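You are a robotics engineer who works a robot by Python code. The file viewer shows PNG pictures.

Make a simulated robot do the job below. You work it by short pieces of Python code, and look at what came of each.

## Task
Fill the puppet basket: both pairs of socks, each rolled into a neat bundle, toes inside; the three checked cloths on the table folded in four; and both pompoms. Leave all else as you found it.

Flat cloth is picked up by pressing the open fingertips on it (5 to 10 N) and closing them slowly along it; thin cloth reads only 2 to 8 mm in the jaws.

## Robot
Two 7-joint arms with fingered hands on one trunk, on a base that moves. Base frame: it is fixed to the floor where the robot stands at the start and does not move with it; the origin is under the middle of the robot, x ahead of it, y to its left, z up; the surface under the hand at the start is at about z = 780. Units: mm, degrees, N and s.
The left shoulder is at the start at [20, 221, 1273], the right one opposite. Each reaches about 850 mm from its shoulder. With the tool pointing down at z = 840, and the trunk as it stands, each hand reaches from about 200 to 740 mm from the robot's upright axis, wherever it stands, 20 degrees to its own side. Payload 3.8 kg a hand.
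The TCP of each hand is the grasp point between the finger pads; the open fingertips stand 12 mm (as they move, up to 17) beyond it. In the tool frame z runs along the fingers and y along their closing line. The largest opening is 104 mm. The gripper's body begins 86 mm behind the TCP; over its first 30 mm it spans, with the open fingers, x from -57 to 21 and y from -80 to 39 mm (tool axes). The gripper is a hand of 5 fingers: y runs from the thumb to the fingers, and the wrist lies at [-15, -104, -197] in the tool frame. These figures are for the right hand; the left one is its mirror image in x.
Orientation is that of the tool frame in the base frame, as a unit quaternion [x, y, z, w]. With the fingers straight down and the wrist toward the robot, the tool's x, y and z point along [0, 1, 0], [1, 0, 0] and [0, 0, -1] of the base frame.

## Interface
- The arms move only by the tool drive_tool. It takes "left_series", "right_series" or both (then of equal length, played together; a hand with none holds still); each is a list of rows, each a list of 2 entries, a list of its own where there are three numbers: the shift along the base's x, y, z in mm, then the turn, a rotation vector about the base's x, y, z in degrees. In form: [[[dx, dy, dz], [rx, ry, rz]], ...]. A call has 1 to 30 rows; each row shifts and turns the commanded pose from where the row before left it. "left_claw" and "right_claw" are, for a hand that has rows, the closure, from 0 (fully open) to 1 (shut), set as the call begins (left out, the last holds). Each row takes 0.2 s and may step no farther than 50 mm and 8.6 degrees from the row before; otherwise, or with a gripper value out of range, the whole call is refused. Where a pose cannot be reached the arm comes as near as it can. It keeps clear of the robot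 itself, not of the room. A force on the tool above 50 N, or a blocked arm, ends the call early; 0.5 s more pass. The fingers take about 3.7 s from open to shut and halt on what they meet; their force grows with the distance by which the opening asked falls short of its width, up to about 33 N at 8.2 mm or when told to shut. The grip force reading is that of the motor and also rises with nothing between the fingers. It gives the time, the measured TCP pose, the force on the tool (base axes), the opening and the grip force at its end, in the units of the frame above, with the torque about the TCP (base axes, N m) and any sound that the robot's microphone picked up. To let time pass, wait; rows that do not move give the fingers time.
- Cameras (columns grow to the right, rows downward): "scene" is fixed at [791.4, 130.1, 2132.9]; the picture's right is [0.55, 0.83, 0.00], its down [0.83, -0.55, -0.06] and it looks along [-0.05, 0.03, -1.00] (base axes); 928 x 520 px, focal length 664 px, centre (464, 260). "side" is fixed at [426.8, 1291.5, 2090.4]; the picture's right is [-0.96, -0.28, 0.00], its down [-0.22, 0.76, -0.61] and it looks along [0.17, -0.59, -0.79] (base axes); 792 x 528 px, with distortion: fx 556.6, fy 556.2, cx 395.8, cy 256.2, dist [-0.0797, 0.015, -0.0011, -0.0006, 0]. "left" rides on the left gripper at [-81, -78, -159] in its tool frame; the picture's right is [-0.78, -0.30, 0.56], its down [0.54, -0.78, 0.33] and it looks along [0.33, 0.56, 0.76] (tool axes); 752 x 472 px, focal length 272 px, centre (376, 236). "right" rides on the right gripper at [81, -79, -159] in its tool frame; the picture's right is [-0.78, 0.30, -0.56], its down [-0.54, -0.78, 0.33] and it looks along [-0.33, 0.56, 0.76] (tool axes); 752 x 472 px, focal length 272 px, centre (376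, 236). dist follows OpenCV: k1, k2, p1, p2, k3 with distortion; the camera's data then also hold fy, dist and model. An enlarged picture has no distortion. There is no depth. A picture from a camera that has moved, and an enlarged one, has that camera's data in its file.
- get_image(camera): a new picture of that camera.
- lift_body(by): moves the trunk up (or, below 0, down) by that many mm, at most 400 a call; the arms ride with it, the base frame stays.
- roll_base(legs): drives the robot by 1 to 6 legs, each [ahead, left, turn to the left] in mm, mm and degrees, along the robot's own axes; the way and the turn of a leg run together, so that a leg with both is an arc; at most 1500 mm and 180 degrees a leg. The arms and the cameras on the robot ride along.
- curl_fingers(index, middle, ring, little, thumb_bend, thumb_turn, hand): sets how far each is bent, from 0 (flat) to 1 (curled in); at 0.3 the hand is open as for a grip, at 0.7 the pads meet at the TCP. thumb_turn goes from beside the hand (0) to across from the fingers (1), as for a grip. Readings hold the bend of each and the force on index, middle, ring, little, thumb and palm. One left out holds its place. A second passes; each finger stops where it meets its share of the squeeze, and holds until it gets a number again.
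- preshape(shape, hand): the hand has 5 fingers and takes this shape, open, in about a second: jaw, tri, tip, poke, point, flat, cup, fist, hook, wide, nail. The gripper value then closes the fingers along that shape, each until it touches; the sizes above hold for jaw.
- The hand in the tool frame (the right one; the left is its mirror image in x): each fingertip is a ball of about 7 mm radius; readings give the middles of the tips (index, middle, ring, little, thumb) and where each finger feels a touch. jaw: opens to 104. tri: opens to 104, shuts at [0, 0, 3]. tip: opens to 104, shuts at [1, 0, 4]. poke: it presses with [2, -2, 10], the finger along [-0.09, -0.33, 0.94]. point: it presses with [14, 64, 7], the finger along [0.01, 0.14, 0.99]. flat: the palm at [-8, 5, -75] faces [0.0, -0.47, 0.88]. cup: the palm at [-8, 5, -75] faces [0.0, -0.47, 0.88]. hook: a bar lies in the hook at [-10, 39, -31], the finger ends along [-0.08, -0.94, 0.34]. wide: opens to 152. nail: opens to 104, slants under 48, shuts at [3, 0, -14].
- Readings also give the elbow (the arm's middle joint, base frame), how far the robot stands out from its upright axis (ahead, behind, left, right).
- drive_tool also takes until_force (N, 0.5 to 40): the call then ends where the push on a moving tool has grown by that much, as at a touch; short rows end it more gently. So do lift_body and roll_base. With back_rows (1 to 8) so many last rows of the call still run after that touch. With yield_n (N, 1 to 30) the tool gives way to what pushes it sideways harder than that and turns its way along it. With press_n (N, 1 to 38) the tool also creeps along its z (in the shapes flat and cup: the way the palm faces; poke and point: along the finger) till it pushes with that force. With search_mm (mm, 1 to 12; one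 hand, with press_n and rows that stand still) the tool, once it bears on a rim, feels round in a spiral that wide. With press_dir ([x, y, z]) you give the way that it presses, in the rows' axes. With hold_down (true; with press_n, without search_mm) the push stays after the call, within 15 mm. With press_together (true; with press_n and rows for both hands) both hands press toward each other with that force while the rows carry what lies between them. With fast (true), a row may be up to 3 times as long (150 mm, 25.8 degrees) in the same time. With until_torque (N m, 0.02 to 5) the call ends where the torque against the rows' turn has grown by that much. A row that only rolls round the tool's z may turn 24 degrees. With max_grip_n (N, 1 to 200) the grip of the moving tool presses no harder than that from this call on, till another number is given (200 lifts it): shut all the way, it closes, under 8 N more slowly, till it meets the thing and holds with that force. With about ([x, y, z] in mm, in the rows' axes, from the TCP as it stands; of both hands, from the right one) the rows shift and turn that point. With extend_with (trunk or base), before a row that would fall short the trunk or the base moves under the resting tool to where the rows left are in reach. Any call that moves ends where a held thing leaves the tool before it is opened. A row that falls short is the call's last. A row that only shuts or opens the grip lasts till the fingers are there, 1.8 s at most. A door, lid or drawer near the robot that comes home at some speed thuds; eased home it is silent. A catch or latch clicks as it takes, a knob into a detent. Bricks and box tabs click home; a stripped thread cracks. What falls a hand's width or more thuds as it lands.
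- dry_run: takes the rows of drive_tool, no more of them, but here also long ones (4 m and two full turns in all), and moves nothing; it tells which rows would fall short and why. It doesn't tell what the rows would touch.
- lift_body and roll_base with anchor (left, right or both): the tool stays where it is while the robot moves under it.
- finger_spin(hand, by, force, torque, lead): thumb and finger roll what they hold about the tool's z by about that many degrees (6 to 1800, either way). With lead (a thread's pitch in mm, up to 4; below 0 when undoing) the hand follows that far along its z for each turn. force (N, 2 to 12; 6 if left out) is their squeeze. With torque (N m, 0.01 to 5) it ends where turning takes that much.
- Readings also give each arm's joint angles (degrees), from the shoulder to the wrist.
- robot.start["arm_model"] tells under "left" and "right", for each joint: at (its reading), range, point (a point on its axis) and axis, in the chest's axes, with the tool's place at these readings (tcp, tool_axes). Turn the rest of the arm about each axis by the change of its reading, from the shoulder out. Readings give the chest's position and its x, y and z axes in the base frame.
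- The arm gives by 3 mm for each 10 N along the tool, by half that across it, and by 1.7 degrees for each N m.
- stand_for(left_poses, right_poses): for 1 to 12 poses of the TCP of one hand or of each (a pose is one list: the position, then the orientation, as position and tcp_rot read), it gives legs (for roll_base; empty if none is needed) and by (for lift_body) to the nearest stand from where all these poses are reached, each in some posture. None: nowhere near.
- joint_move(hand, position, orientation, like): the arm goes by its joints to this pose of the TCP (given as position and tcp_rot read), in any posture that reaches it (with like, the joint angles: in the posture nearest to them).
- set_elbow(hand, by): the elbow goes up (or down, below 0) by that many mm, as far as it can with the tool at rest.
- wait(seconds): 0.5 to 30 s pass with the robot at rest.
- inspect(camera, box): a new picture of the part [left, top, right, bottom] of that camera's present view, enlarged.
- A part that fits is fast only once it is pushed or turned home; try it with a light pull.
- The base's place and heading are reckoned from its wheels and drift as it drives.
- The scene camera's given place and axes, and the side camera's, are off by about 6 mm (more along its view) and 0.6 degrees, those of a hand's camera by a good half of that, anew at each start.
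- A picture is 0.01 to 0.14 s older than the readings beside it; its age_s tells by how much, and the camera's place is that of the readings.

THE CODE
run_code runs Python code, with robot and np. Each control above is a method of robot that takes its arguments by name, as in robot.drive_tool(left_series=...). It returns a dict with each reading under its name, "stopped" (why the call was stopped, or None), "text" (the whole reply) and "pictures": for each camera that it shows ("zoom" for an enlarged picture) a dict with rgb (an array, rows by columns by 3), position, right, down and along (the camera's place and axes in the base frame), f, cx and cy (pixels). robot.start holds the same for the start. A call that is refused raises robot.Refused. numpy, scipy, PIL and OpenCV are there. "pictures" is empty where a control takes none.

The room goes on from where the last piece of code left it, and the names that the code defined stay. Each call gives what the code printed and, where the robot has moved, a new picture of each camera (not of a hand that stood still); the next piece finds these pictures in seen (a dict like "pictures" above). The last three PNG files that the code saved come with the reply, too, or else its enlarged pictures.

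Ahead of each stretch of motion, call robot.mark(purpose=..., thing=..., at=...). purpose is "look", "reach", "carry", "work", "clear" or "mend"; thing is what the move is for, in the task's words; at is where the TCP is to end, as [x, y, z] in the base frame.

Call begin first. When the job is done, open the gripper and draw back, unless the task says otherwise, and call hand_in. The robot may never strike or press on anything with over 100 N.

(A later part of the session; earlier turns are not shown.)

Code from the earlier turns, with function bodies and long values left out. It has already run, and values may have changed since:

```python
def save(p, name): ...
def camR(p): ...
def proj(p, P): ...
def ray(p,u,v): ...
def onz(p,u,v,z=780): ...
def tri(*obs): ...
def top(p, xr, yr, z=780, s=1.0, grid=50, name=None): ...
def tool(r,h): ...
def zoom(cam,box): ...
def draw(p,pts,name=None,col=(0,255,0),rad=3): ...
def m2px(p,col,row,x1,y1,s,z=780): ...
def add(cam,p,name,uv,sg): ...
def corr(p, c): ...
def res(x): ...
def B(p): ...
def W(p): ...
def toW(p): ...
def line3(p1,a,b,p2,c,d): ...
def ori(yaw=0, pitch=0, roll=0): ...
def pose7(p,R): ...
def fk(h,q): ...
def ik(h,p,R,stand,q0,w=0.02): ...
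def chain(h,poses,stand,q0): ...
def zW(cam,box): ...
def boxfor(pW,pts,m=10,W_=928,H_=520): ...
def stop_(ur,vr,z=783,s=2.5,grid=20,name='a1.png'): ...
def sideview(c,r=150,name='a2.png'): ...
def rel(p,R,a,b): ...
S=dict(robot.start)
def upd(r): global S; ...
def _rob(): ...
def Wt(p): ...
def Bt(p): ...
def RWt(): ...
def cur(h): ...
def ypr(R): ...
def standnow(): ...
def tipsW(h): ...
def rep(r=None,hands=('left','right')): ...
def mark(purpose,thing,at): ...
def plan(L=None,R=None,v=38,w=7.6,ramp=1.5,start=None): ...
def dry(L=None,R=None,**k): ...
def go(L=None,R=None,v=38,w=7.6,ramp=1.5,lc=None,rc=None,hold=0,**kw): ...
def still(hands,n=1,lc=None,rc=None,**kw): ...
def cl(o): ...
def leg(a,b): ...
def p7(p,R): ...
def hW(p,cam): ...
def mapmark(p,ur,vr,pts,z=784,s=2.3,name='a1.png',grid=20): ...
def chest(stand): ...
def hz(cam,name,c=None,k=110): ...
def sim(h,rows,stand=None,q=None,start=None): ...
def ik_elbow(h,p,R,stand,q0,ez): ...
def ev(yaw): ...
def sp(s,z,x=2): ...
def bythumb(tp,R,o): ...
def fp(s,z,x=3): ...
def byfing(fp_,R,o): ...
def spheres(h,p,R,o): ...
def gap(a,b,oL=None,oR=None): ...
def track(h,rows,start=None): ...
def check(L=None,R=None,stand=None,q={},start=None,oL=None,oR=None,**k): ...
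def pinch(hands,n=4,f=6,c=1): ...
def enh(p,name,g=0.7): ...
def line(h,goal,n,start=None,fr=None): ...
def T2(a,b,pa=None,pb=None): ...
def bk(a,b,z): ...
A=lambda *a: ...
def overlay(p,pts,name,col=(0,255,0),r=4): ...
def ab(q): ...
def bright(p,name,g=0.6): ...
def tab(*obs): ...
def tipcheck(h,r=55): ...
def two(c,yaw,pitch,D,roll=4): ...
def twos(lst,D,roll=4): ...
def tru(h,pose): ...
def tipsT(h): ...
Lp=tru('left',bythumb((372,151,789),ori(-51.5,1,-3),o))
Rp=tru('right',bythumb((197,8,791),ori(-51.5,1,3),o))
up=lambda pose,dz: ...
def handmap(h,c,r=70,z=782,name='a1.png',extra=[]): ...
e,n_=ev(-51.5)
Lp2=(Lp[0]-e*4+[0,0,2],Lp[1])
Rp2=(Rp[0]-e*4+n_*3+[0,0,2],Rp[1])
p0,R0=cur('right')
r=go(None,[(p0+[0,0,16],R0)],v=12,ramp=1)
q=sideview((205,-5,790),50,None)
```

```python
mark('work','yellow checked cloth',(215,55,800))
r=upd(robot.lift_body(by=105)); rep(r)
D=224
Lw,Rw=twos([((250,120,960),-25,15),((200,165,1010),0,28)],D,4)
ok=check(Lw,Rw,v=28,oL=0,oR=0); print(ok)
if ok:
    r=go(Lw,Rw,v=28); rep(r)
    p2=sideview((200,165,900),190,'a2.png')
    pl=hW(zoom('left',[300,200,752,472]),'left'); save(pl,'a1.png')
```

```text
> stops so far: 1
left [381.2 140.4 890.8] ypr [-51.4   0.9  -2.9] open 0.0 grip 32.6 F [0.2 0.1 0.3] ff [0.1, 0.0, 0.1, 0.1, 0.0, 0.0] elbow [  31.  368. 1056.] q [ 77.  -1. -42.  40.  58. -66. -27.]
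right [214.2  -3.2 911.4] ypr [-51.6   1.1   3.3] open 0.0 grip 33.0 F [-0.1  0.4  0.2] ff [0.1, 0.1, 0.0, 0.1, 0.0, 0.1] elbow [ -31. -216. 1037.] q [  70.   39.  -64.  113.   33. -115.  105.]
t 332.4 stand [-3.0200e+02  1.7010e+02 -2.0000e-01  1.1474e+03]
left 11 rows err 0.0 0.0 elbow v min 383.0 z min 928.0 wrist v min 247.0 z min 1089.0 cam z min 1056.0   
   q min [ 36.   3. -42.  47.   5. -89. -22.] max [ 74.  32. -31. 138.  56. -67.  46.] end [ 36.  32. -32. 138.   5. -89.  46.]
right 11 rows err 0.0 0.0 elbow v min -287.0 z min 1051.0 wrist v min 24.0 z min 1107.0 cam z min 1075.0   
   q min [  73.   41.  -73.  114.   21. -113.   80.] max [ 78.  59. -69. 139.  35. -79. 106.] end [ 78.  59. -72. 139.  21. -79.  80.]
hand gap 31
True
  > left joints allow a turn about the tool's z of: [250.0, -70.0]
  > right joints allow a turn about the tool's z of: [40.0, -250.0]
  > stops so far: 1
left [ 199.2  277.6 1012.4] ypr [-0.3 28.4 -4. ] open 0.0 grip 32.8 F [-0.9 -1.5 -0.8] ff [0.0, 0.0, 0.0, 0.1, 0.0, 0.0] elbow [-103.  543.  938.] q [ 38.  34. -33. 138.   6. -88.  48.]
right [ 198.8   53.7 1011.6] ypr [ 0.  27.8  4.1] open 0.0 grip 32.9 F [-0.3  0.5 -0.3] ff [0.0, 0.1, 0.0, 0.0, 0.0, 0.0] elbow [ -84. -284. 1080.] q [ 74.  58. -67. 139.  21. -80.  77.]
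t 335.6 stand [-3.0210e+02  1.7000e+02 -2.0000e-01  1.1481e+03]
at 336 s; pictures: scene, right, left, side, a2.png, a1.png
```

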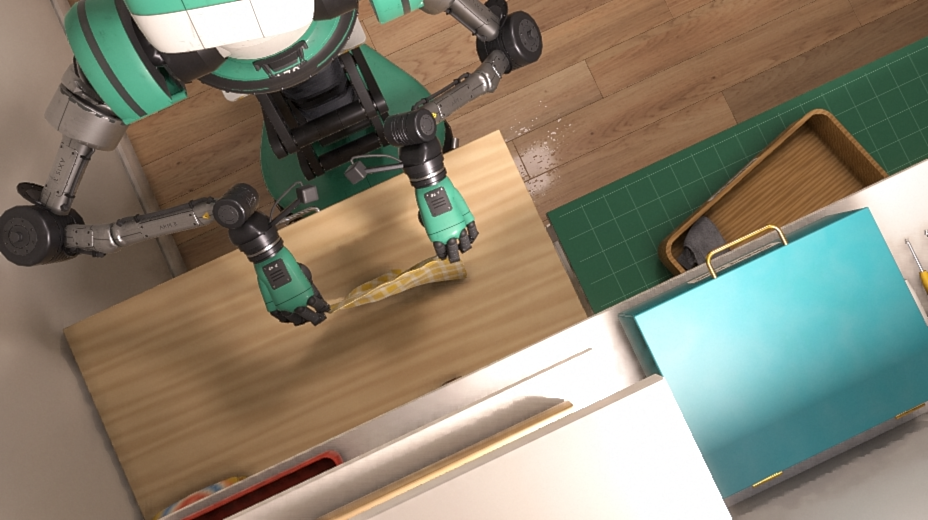

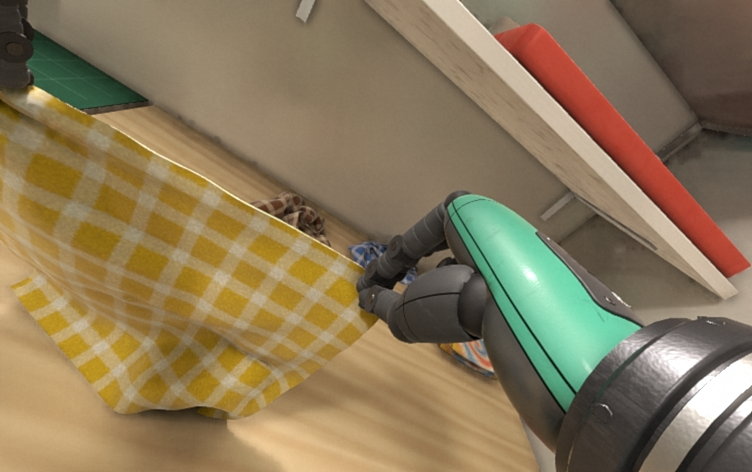

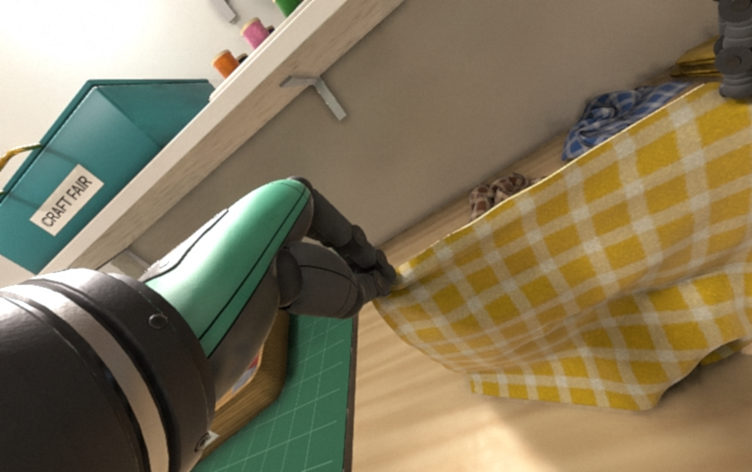

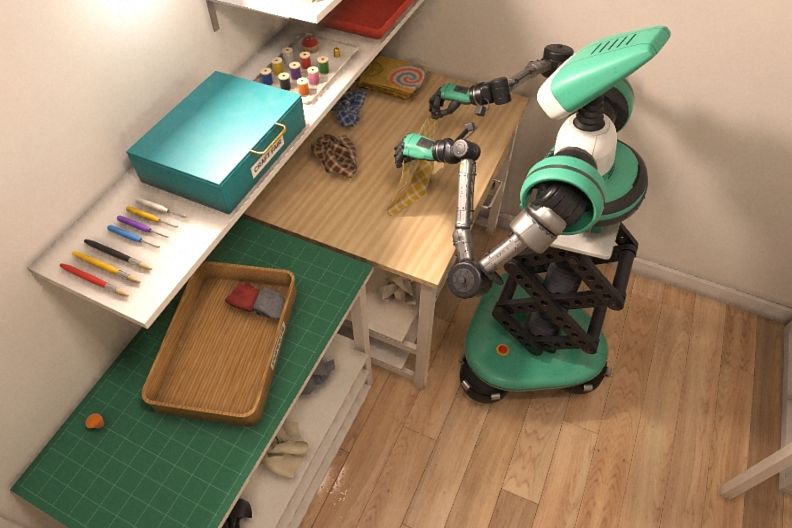

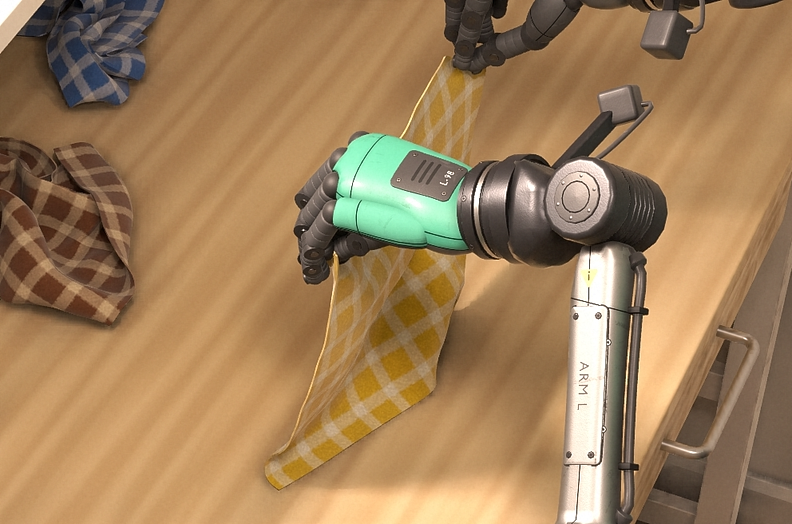

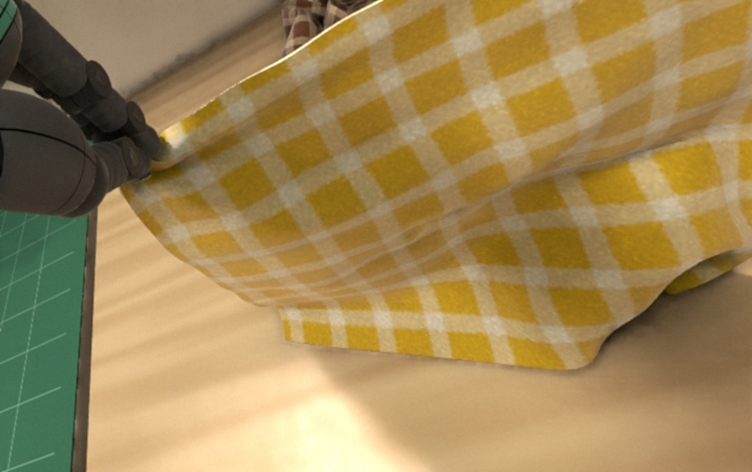

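```python
r=upd(robot.lift_body(by=65)); rep(r)
p2=sideview((200,165,930),200,'a2.png')
pl=hW(zoom('left',[300,200,752,472]),'left'); save(pl,'a1.png')
pr=hW(zoom('right',[0,180,440,472]),'right'); save(pr,'a3.png')
```

```text
> stops so far: 1
left [ 199.9  277.6 1076.4] ypr [-0.3 28.3 -3.9] open 0.0 grip 33.2 F [-0.9 -1.4 -0.8] ff [0.1, 0.0, 0.0, 0.0, 0.1, 0.0] elbow [-137.  480.  964.] q [ 27.  20. -25. 134.  -0. -86.  34.]
right [ 199.3   53.4 1075.1] ypr [ 0.1 27.8  3.9] open 0.0 grip 33.3 F [ 0.1  0.7 -0.3] ff [0.0, 0.0, 0.0, 0.0, 0.0, 0.0] elbow [-112. -237. 1046.] q [ 42.  43. -40. 135.  12. -84.  57.]
t 337.5 stand [-3.0210e+02  1.7000e+02 -2.0000e-01  1.2133e+03]
at 338 s; pictures: scene, right, left, side, a2.png, a1.png, a3.png
```

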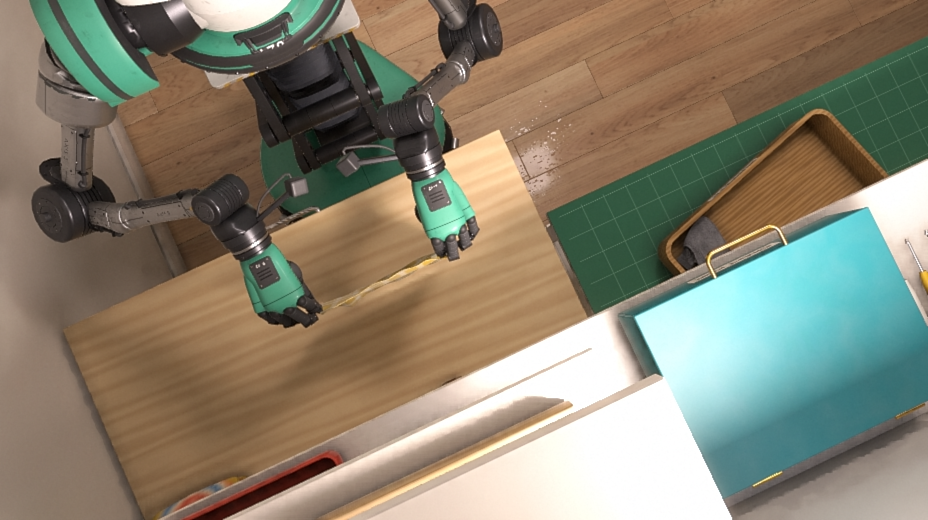

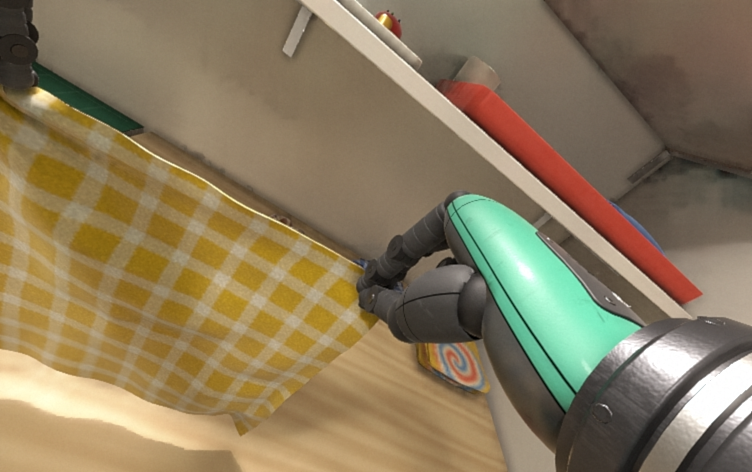

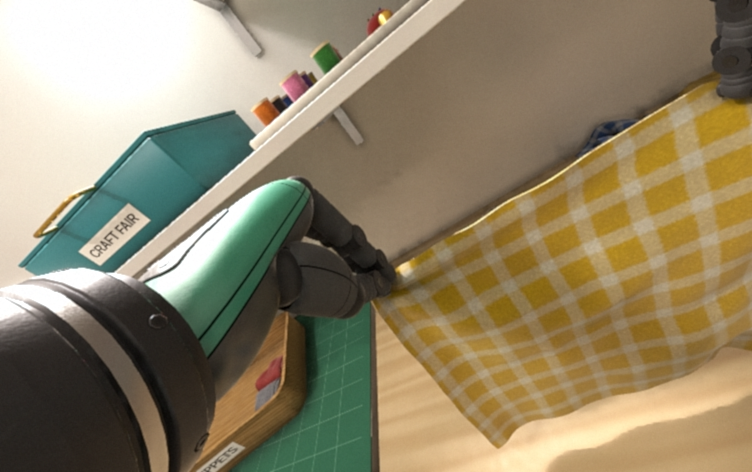

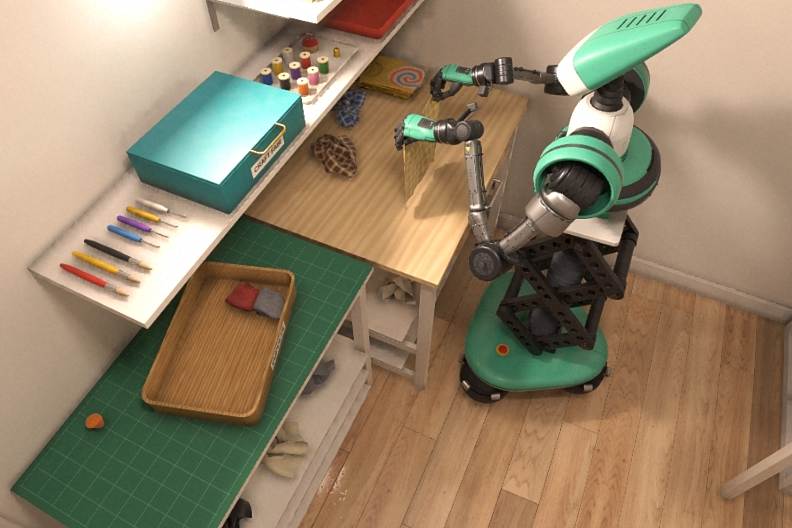

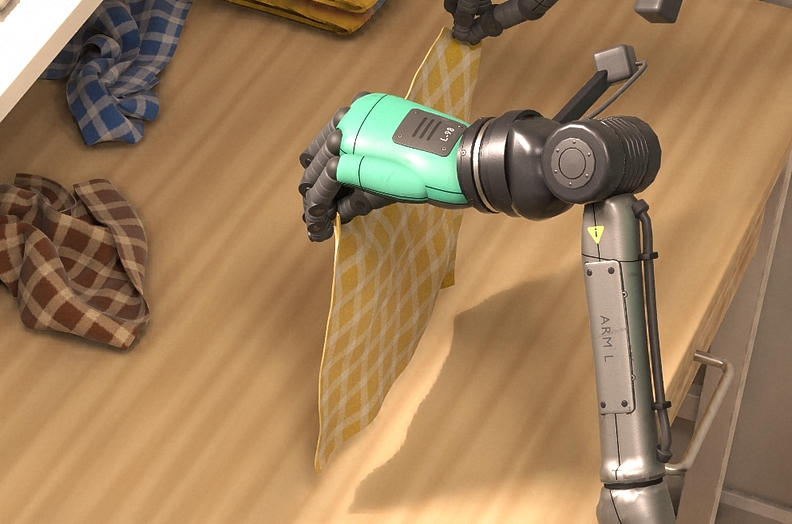

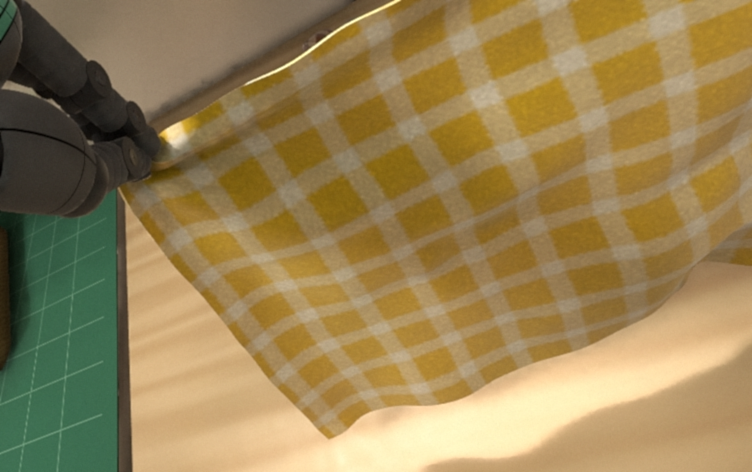

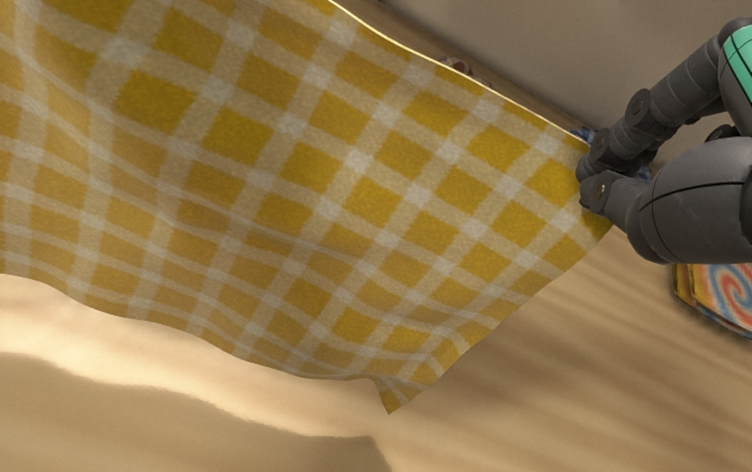

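```python
print(tri((pl,330,437),(p2,317,472)), tri((pr,390,413),(p2,455,286)))
print(tipsT('left').round(1)); print(tipsT('right').round(1))
```

```text
(array([191.7, 299.9, 825. ]), [14.4, 14.4]) (array([193.4,  43.9, 810.9]), [0.2, 0.2])
[[ 202.6  271.6 1073.1]
 [ 206.4  285.3 1074.2]
 [ 201.3  303.3 1074.5]
 [ 197.1  321.4 1085.5]
 [ 198.2  278.  1071.4]]
[[ 198.5   58.7 1070. ]
 [ 202.2   44.7 1070.8]
 [ 196.2   23.  1069.4]
 [ 192.1    8.  1081.8]
 [ 192.    53.8 1067.3]]
at 338 s; pictures: none, as the robot has not moved
```

```python
Lw,Rw=twos([((190,165,1050),0,26),((215,165,1030),0,24),((262,165,992),0,20),((318,165,942),0,16),((368,165,895),0,14)],D,4)
ok=check(Lw,Rw,v=20,oL=0,oR=0); print(ok)
if ok:
    r=go(Lw,Rw,v=20); rep(r)
    p2=sideview((280,165,820),190,'a2.png')
    p1=stop_((120,430),(-20,360),z=782,s=2.5,grid=20,name='a1.png')
```

```text
left 15 rows err 0.0 0.0 elbow v min 433.0 z min 956.0 wrist v min 306.0 z min 1060.0 cam z min 1035.0   
   q min [ 23.  11. -28.  80.  -2. -87.  29.] max [ 40.  21. -25. 136.   6. -59.  35.] end [ 40.  11. -28.  80.   6. -59.  29.]
right 15 rows err 0.0 0.0 elbow v min -242.0 z min 1030.0 wrist v min 24.0 z min 1060.0 cam z min 1035.0   
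   q min [ 39.  24. -48.  80.  11. -84.  45.] max [ 50.  44. -40. 136.  17. -56.  58.] end [ 50.  24. -48.  80.  17. -56.  45.]
hand gap 37
True
  > left joints allow a turn about the tool's z of: [90.0, -90.0]
  > right joints allow a turn about the tool's z of: [90.0, -90.0]
  > stops so far: 1
left [367.7 277.  895. ] ypr [ 0.  13.8 -4.2] open 0.0 grip 33.2 F [-0.4 -0.8 -0.3] ff [0.0, 0.0, 0.0, 0.0, 0.0, 0.1] elbow [-73. 442. 998.] q [ 42.  13. -31.  78.   8. -58.  32.]
right [367.1  53.1 896. ] ypr [ 0.5 14.   3.8] open 0.0 grip 3.3 F [-0.5  0.  -0.4] ff [0.1, 0.0, 0.0, 0.0, 0.1, 0.0] elbow [ -60. -151. 1033.] q [ 50.  24. -47.  79.  17. -56.  44.]
t 342.7 stand [-3.021e+02  1.700e+02 -2.000e-01  1.214e+03]
at 343 s; pictures: scene, right, left, side, a2.png, a1.png
```

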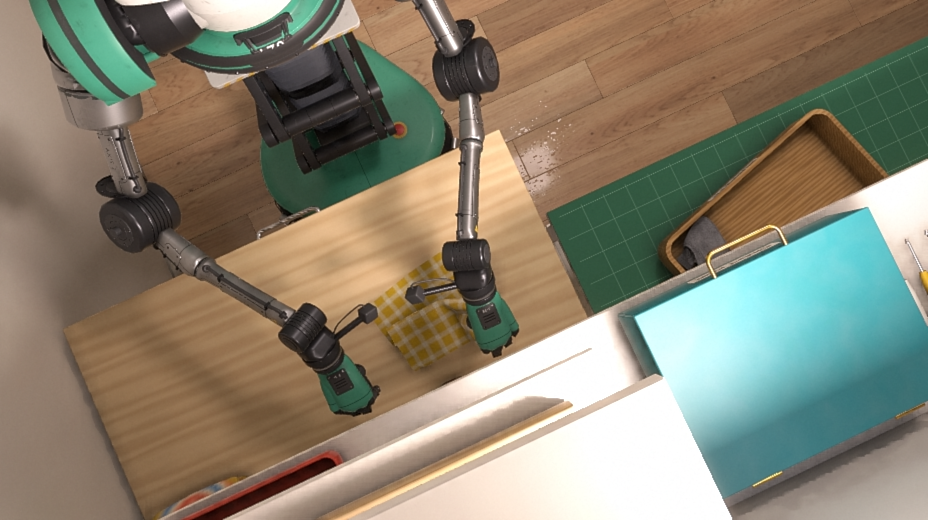

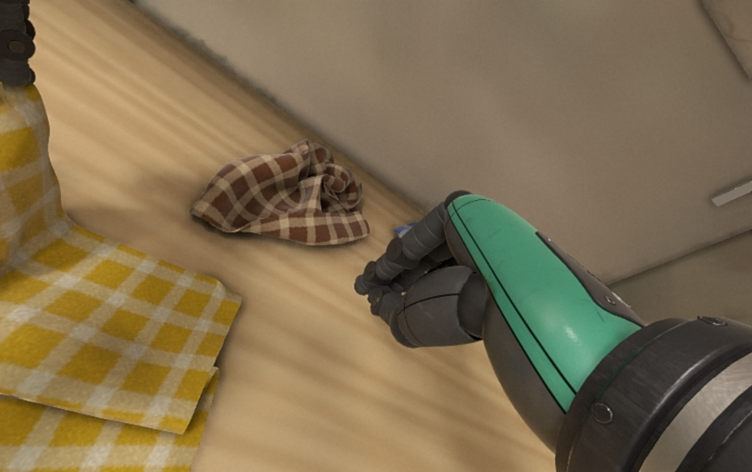

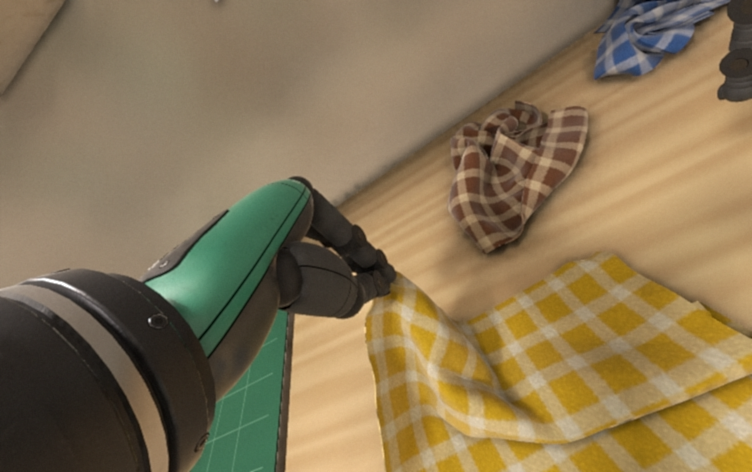

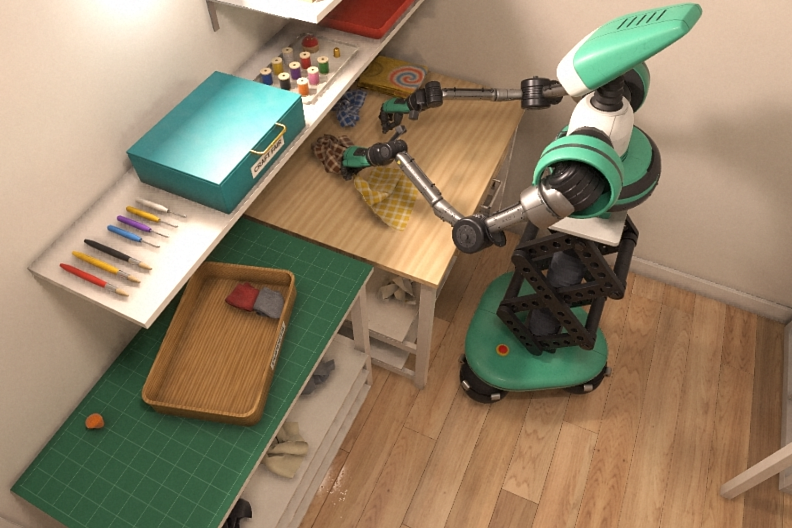

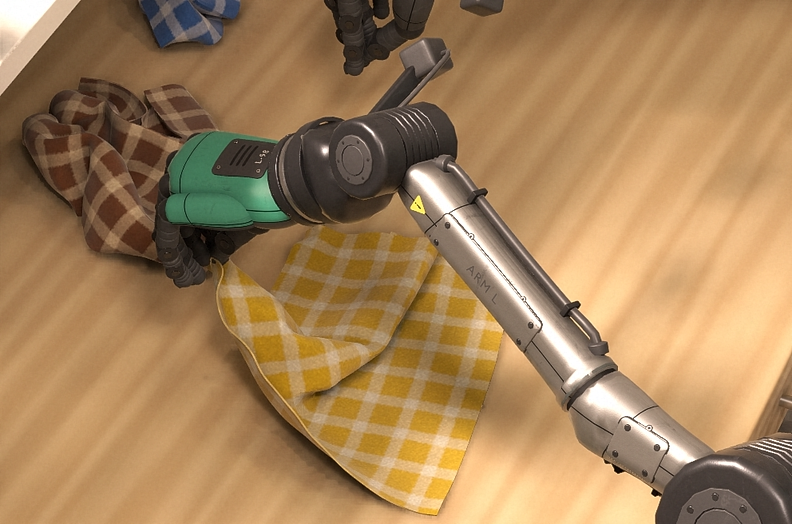

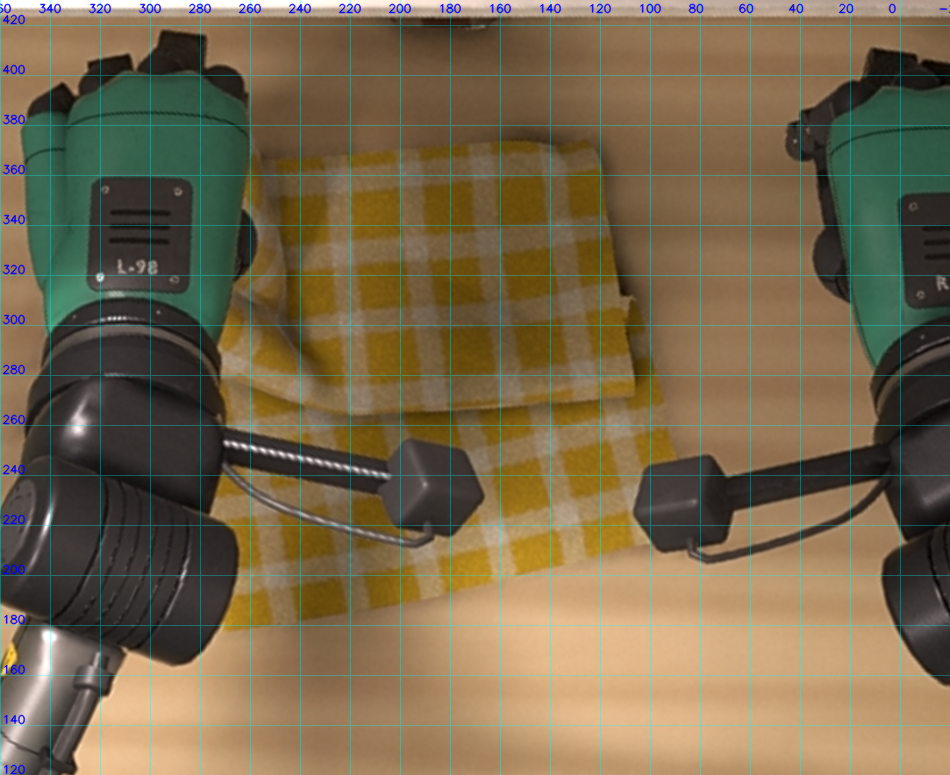

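```python
print('C3',onz(p2,438,515,782).round(1))
pl=hW(zoom('left',[0,0,752,472]),'left'); pr=hW(zoom('right',[0,0,752,472]),'right')
def level(h,yaw,maxroll=2.0,bias=0.0):
    t=np.array(S[h+'_fingertips'],float); best=None
    for ro in np.linspace(-maxroll,maxroll,9):
        for pt in np.linspace(-3,6,37):
            z=ori(yaw,pt,ro).apply(t)[:,2]; zf=min(z[0],z[1])
            c=(z[0]-z[1])**2*0.5+(z[4]+bias-(zf*0.6+0.4*max(z[0],z[1])))**2*3+0.02*ro**2
            if best is None or c<best[0]: best=(c,pt,ro)
    return ori(yaw,best[1],best[2])
o=26; C3=A(163,352,0); C4=A(216,83,0); yw=11.3; e,n_=ev(yw)
Lp=tru('left',bythumb(C3+e*5-n_*22+[0,0,789],ori(yw,1.5,0),o)); Rp=tru('right',bythumb(C4+e*5+n_*22+[0,0,791],ori(yw,2.2,-1.5),o))
L1=[(A(400,310,850),ori(0,12,-3)),(A(415,335,815),ori(0,10,-3))]
R1=line('right',(A(300,62,880),ori(5,8,2)),2)
print(check(L1,R1,v=25,oL=0,oR=o))
L2=[(A(395,338,850),ori(2,8,-3)),(A(250,340,865),ori(9,4,-1)),up(Lp,25)]
R2=[(A(285,68,872),ori(6,6,1)),(A(250,92,850),ori(9,3,0)),up(Rp,25)]
print(check(L2,R2,v=28,oL=o,oR=o,start={'left':L1[-1],'right':R1[-1]}))
```

```text
C3 [170.4 341.  782. ]
left 6 rows err 0.0 0.0 elbow v min 431.0 z min 998.0 wrist v min 310.0 z min 990.0 cam z min 962.0   
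   q min [ 42.  11. -31.  50.   8. -58.  22.] max [ 50.  13. -30.  78.  16. -43.  31.] end [ 50.  11. -30.  50.  16. -43.  22.]
right 6 rows err 0.0 0.0 elbow v min -178.0 z min 1022.0 wrist v min 24.0 z min 1060.0 cam z min 1029.0   
   q min [ 45.  25. -49.  80.  17. -64.  43.] max [ 50.  30. -47.  93.  21. -56.  44.] end [ 45.  30. -49.  93.  21. -64.  43.]
hand gap 42
True
left 11 rows err 0.0 0.0 elbow v min 435.0 z min 950.0 wrist v min 329.0 z min 1001.0 cam z min 972.0   
   q min [ 15.  12. -30.  53.   1. -79.  22.] max [ 49.  25. -27. 110.  15. -45.  46.] end [ 15.  25. -29. 110.   1. -78.  46.]
right 11 rows err 0.0 0.0 elbow v min -179.0 z min 1002.0 wrist v min 30.0 z min 1013.0 cam z min 974.0   
   q min [ 41.  26. -56.  93.  17. -68.  43.] max [ 45.  30. -49.  98.  21. -64.  43.] end [ 41.  26. -56.  94.  17. -67.  43.]
hand gap 14
True
at 343 s; pictures: 526_zoom.png, 527_zoom.png
```

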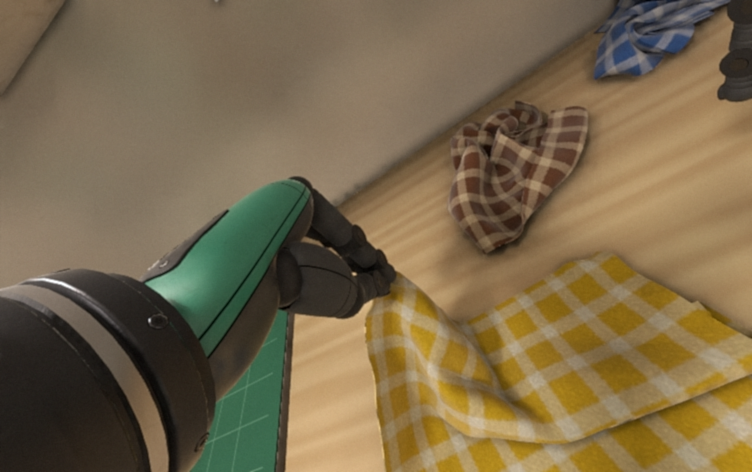

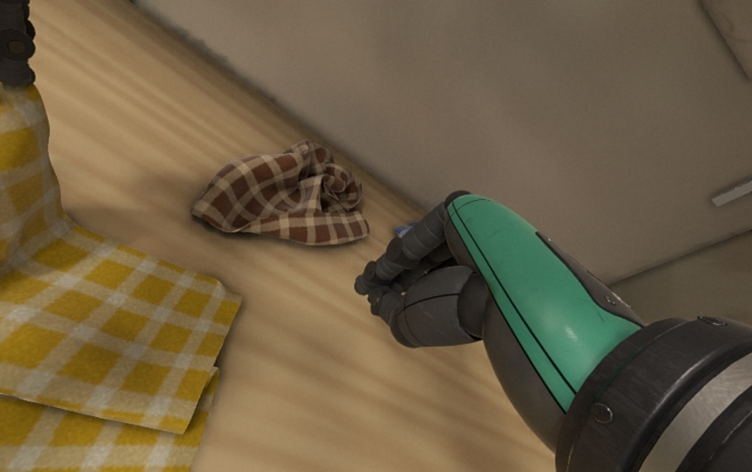

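```python
mark('mend','yellow checked cloth',(195,322,795))
L1=[(A(392,300,850),ori(0,12,-3)),(A(402,318,815),ori(0,10,-3))]
r=go(L1,R1,v=25,rc=cl(o))
C3=A(170,341,0); C4=A(216,83,0); yw=10; e,n_=ev(yw)
Lp=tru('left',bythumb(C3+e*5-n_*20+[0,0,789],ori(yw-6,1.5,0),o)); Rp=tru('right',bythumb(C4+e*5+n_*20+[0,0,791],ori(yw+6,2.2,-1.5),o))
r=still(['left'],2,lc=cl(o))
L2=[(A(392,320,850),ori(0,8,-3)),(A(260,325,868),ori(3,4,-1)),up(Lp,30)]
R2=[(A(290,66,872),ori(7,6,1)),(A(255,88,855),ori(13,3,0)),up(Rp,30)]
ok=check(L2,R2,v=28,oL=o,oR=o); print(ok)
if ok:
    r=go(L2,R2,v=28); rep(r)
    pl=handmap('left',(195,320),name='a1.png'); pr=handmap('right',(235,105),name='a2.png')
```

```text
left 11 rows err 0.0 0.0 elbow v min 434.0 z min 954.0 wrist v min 331.0 z min 1001.0 cam z min 973.0   
   q min [ 17.  12. -30.  58.   6. -77.  24.] max [ 47.  26. -28. 109.  15. -48.  40.] end [ 17.  26. -29. 109.   6. -75.  40.]
right 11 rows err 0.0 0.0 elbow v min -180.0 z min 1004.0 wrist v min 30.0 z min 1018.0 cam z min 979.0   
   q min [ 42.  27. -55.  93.  21. -66.  37.] max [ 45.  30. -48.  97.  24. -64.  42.] end [ 42.  27. -55.  95.  21. -65.  37.]
hand gap 20
True
  > left joints allow a turn about the tool's z of: [210.0, -100.0]
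  > right joints allow a turn about the tool's z of: [120.0, -110.0]
  > stops so far: 1
left [198.4 323.  822.5] ypr [ 4.2  1.2 -0.2] open 25.1 grip 0.2 F [ 0.  -0.2  0.3] ff [0.0, 0.0, 0.0, 0.1, 0.0, 0.1] elbow [-183.  507.  955.] q [ 18.  26. -30. 109.   6. -75.  40.]
right [240.5 112.6 825.3] ypr [15.9  2.  -1.1] open 24.7 grip 0.1 F [-0.   0.2 -0.1] ff [0.0, 0.0, 0.0, 0.1, 0.0, 0.0] elbow [ -92. -166. 1007.] q [ 42.  28. -55.  95.  22. -64.  38.]
t 348.6 stand [-3.0210e+02  1.7000e+02 -2.0000e-01  1.2137e+03]
at 349 s; pictures: scene, right, left, side, a1.png, a2.png
```

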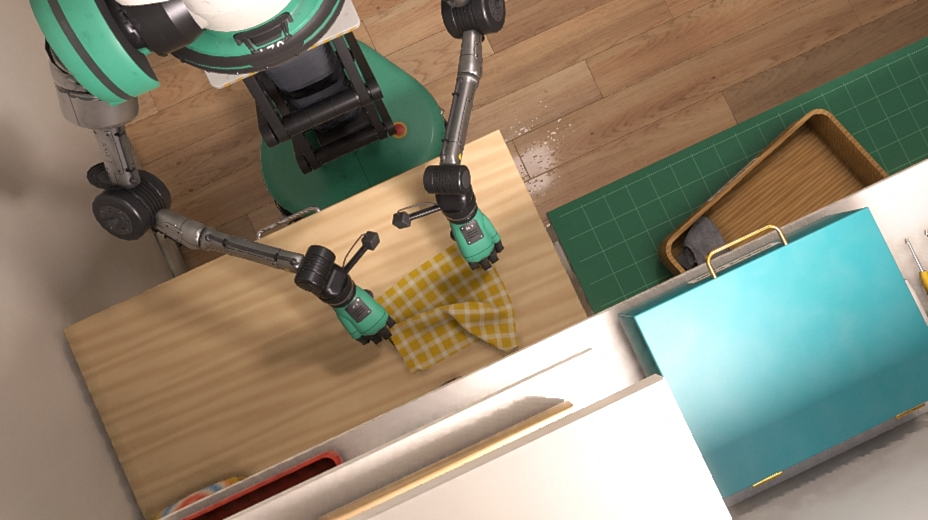

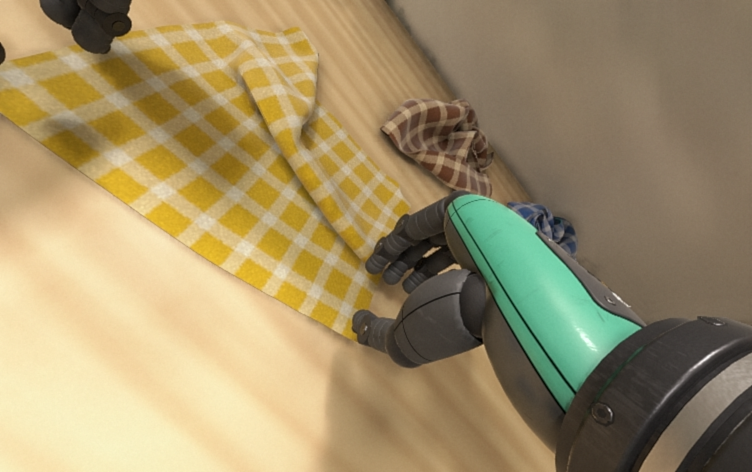

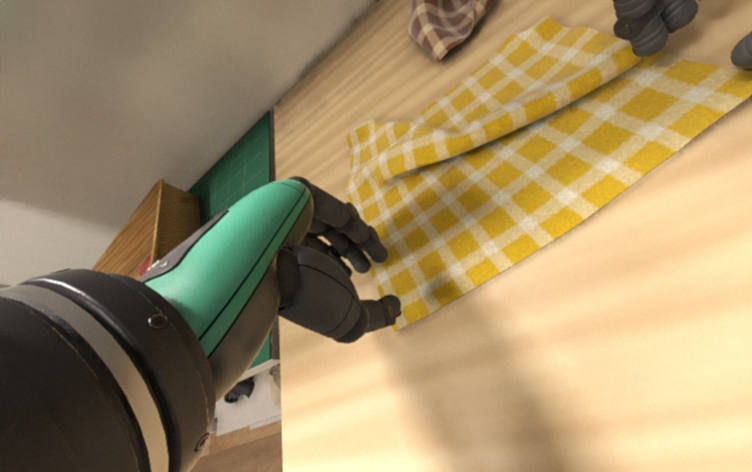

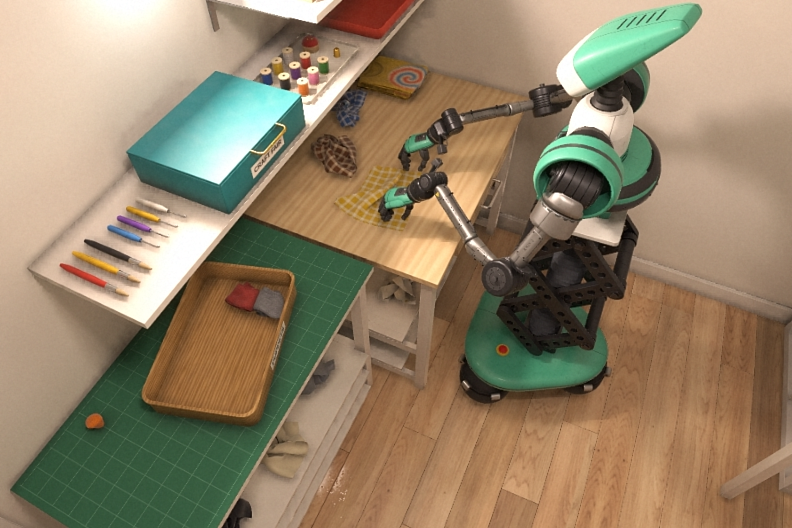

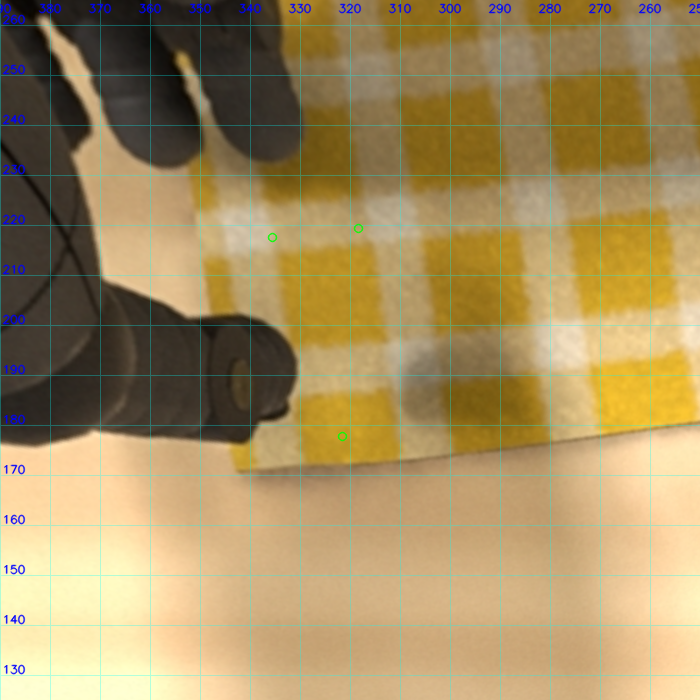

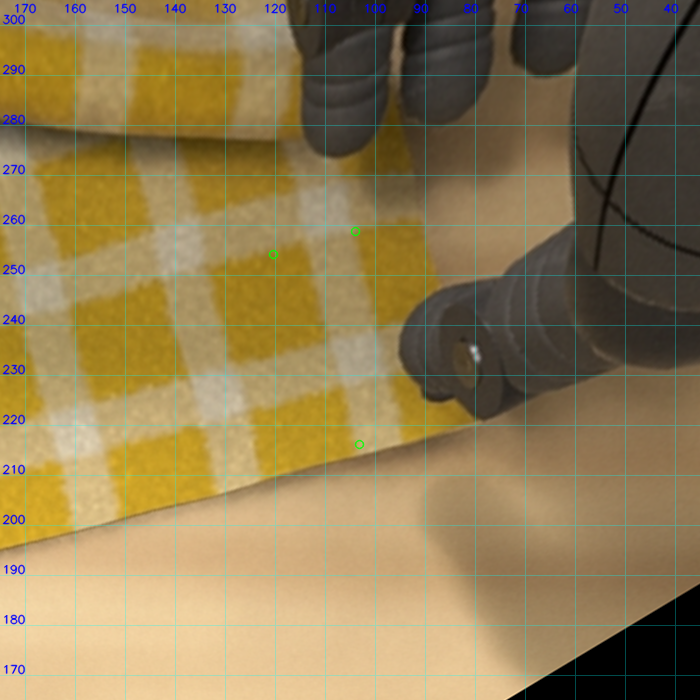

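```python
e,n_=ev(15)
Lp2=(Lp[0]+[0,0,2],Lp[1]); Rp2=(Rp[0]+e*3.5-n_*1+[0,0,2],Rp[1])
r=go([Lp2],[Rp2],v=14,ramp=1)
r=pinch(['left','right'],n=3); print(tipsT('left').round(1)); print(tipsT('right').round(1))
pl=hz('left','a1.png',c=(400,285),k=70); pr=hz('right','a2.png',c=(350,295),k=70)
```

```text
left pressed z 791.8 F 7.0 tips z [788.2 788.9 791.5 804.5 788.4]
right pressed z 795.3 F 6.5 tips z [791.4 792.2 797.5 809.2 792. ]
  > left joints allow a turn about the tool's z of: [200.0, -170.0]
  > right joints allow a turn about the tool's z of: [110.0, -100.0]
  > stops so far: 1
left [199.1 323.9 791.2] ypr [4.2 1.8 0.2] open 0.0 grip 32.9 F [-0.4 -0.1  6. ] ff [0.1, 0.0, 0.0, 0.1, 0.0, 0.0] elbow [-190.  503.  951.] q [ 16.  26. -31. 104.   4. -70.  41.]
right [245.7 112.7 793.9] ypr [15.9  2.4 -1.9] open 0.0 grip 32.8 F [-0.4 -1.4  6.6] ff [0.1, 0.0, 0.1, 0.0, 0.0, 0.0] elbow [ -95. -157.  999.] q [ 41.  26. -56.  89.  19. -60.  38.]
t 354.4 stand [-3.0210e+02  1.7000e+02 -2.0000e-01  1.2136e+03]
[[202.6 316.8 787. ]
 [200.5 333.  787.4]
 [196.7 350.3 791.8]
 [197.5 366.7 803.8]
 [191.7 323.9 788.9]]
[[242.2 115.5 789.6]
 [244.9 100.1 790.1]
 [249.2  82.6 794.3]
 [253.8  68.8 807.7]
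 [241.2 108.7 791.7]]
at 354 s; pictures: scene, right, left, side, a1.png, a2.png
```

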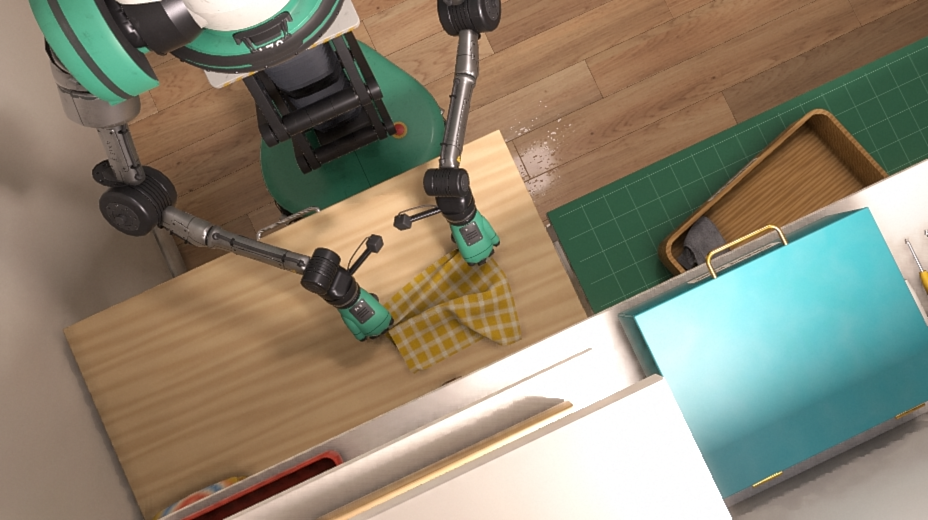

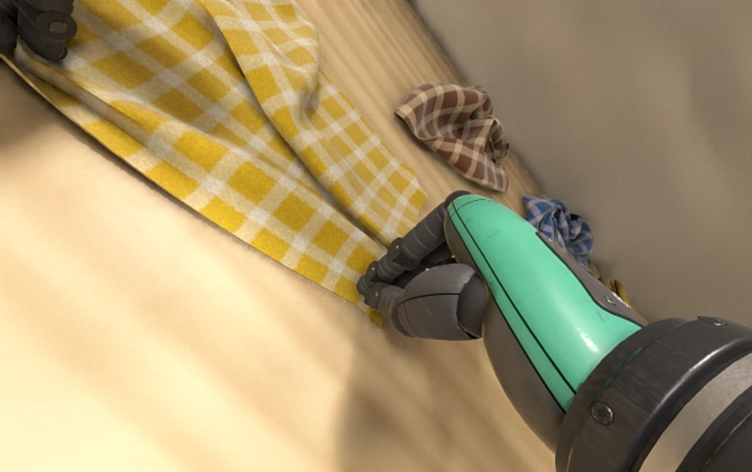

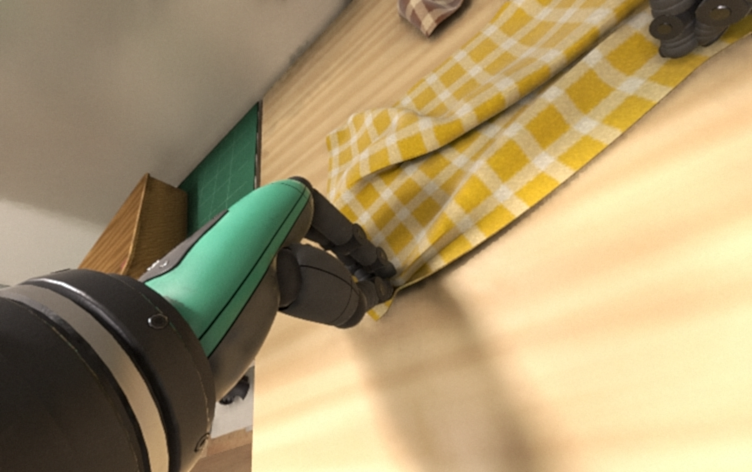

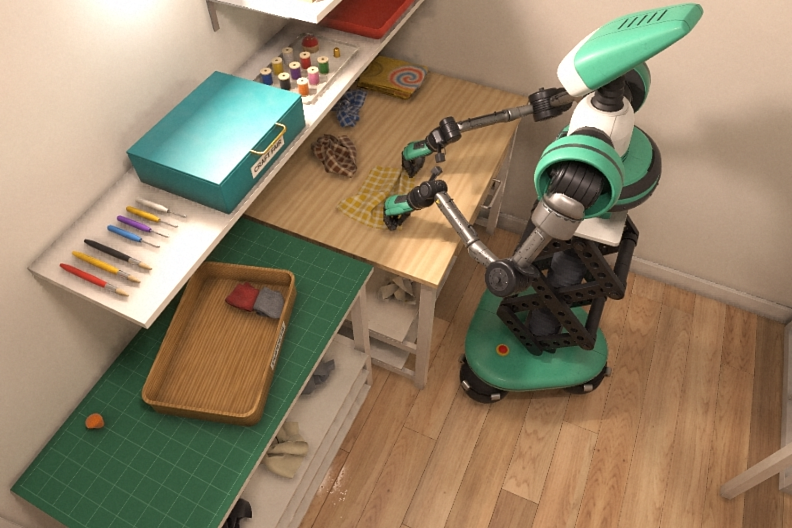

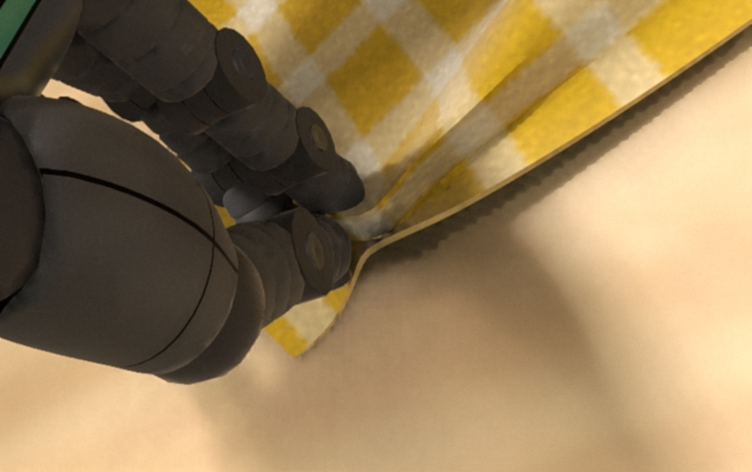

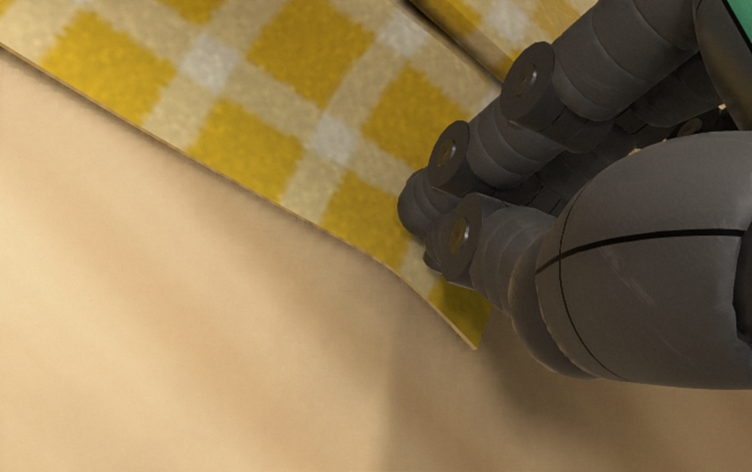

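```python
def twos2(lst,D,roll=3,toe=5):
    L=[];R=[]
    for c,yw,pt in lst:
        e_,nn=ev(yw); c=np.array(c,float)
        L.append((c+nn*D/2,ori(yw-toe,pt,-roll))); R.append((c-nn*D/2,ori(yw+toe,pt,roll)))
    return L,R
pL,pR=cur('left')[0],cur('right')[0]; D0_=np.linalg.norm((pL-pR)[:2]); print(D0_, np.degrees(np.arctan2(*(pL-pR)[[1,0]]))-90)
D=D0_-5
Lw,Rw=twos2([((224,216,830),11,5),((226,208,880),9,10)],D,2,6)
print(check(Lw,Rw,v=18,oL=0,oR=0))
mark('work','yellow checked cloth',(215,70,800))
r=go(Lw,Rw,v=18); rep(r)
pl=hz('left','a1.png',c=(400,285),k=70); pr=hz('right','a2.png',c=(350,295),k=70)
p2=sideview((235,110,865),70,None); bright(p2,'a3.png',0.8)
```

```text
216.30691158629216 12.423316916375967
left 7 rows err 0.0 0.0 elbow v min 505.0 z min 951.0 wrist v min 327.0 z min 989.0 cam z min 952.0   
   q min [ 16.  26. -30. 106.   3. -74.  41.] max [ 17.  27. -28. 117.   4. -71.  42.] end [ 17.  27. -28. 117.   3. -74.  41.]
right 7 rows err 0.0 0.0 elbow v min -193.0 z min 999.0 wrist v min 47.0 z min 991.0 cam z min 952.0   
   q min [ 40.  27. -56.  91.  19. -62.  37.] max [ 40.  33. -51. 105.  23. -59.  41.] end [ 40.  33. -51. 105.  20. -62.  41.]
hand gap 21
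True
  > left joints allow a turn about the tool's z of: [220.0, -90.0]
  > right joints allow a turn about the tool's z of: [110.0, -190.0]
  > stops so far: 1
left [209.2 312.9 876.4] ypr [ 3.1  9.7 -2. ] open 0.0 grip 33.2 F [-0.2 -0.4 -0.1] ff [0.1, 0.0, 0.0, 0.0, 0.0, 0.0] elbow [-184.  510.  956.] q [ 17.  27. -28. 116.   4. -74.  40.]
right [242.2 103.4 876.1] ypr [15.5  9.7  2.2] open 0.0 grip 2.9 F [ 0.2  0.2 -0.4] ff [0.0, 0.0, 0.0, 0.0, 0.0, 0.0] elbow [-108. -192. 1010.] q [ 39.  33. -50. 104.  21. -62.  40.]
t 356.5 stand [-3.0210e+02  1.7000e+02 -2.0000e-01  1.2136e+03]
at 357 s; pictures: scene, right, left, side, a1.png, a2.png, a3.png
```

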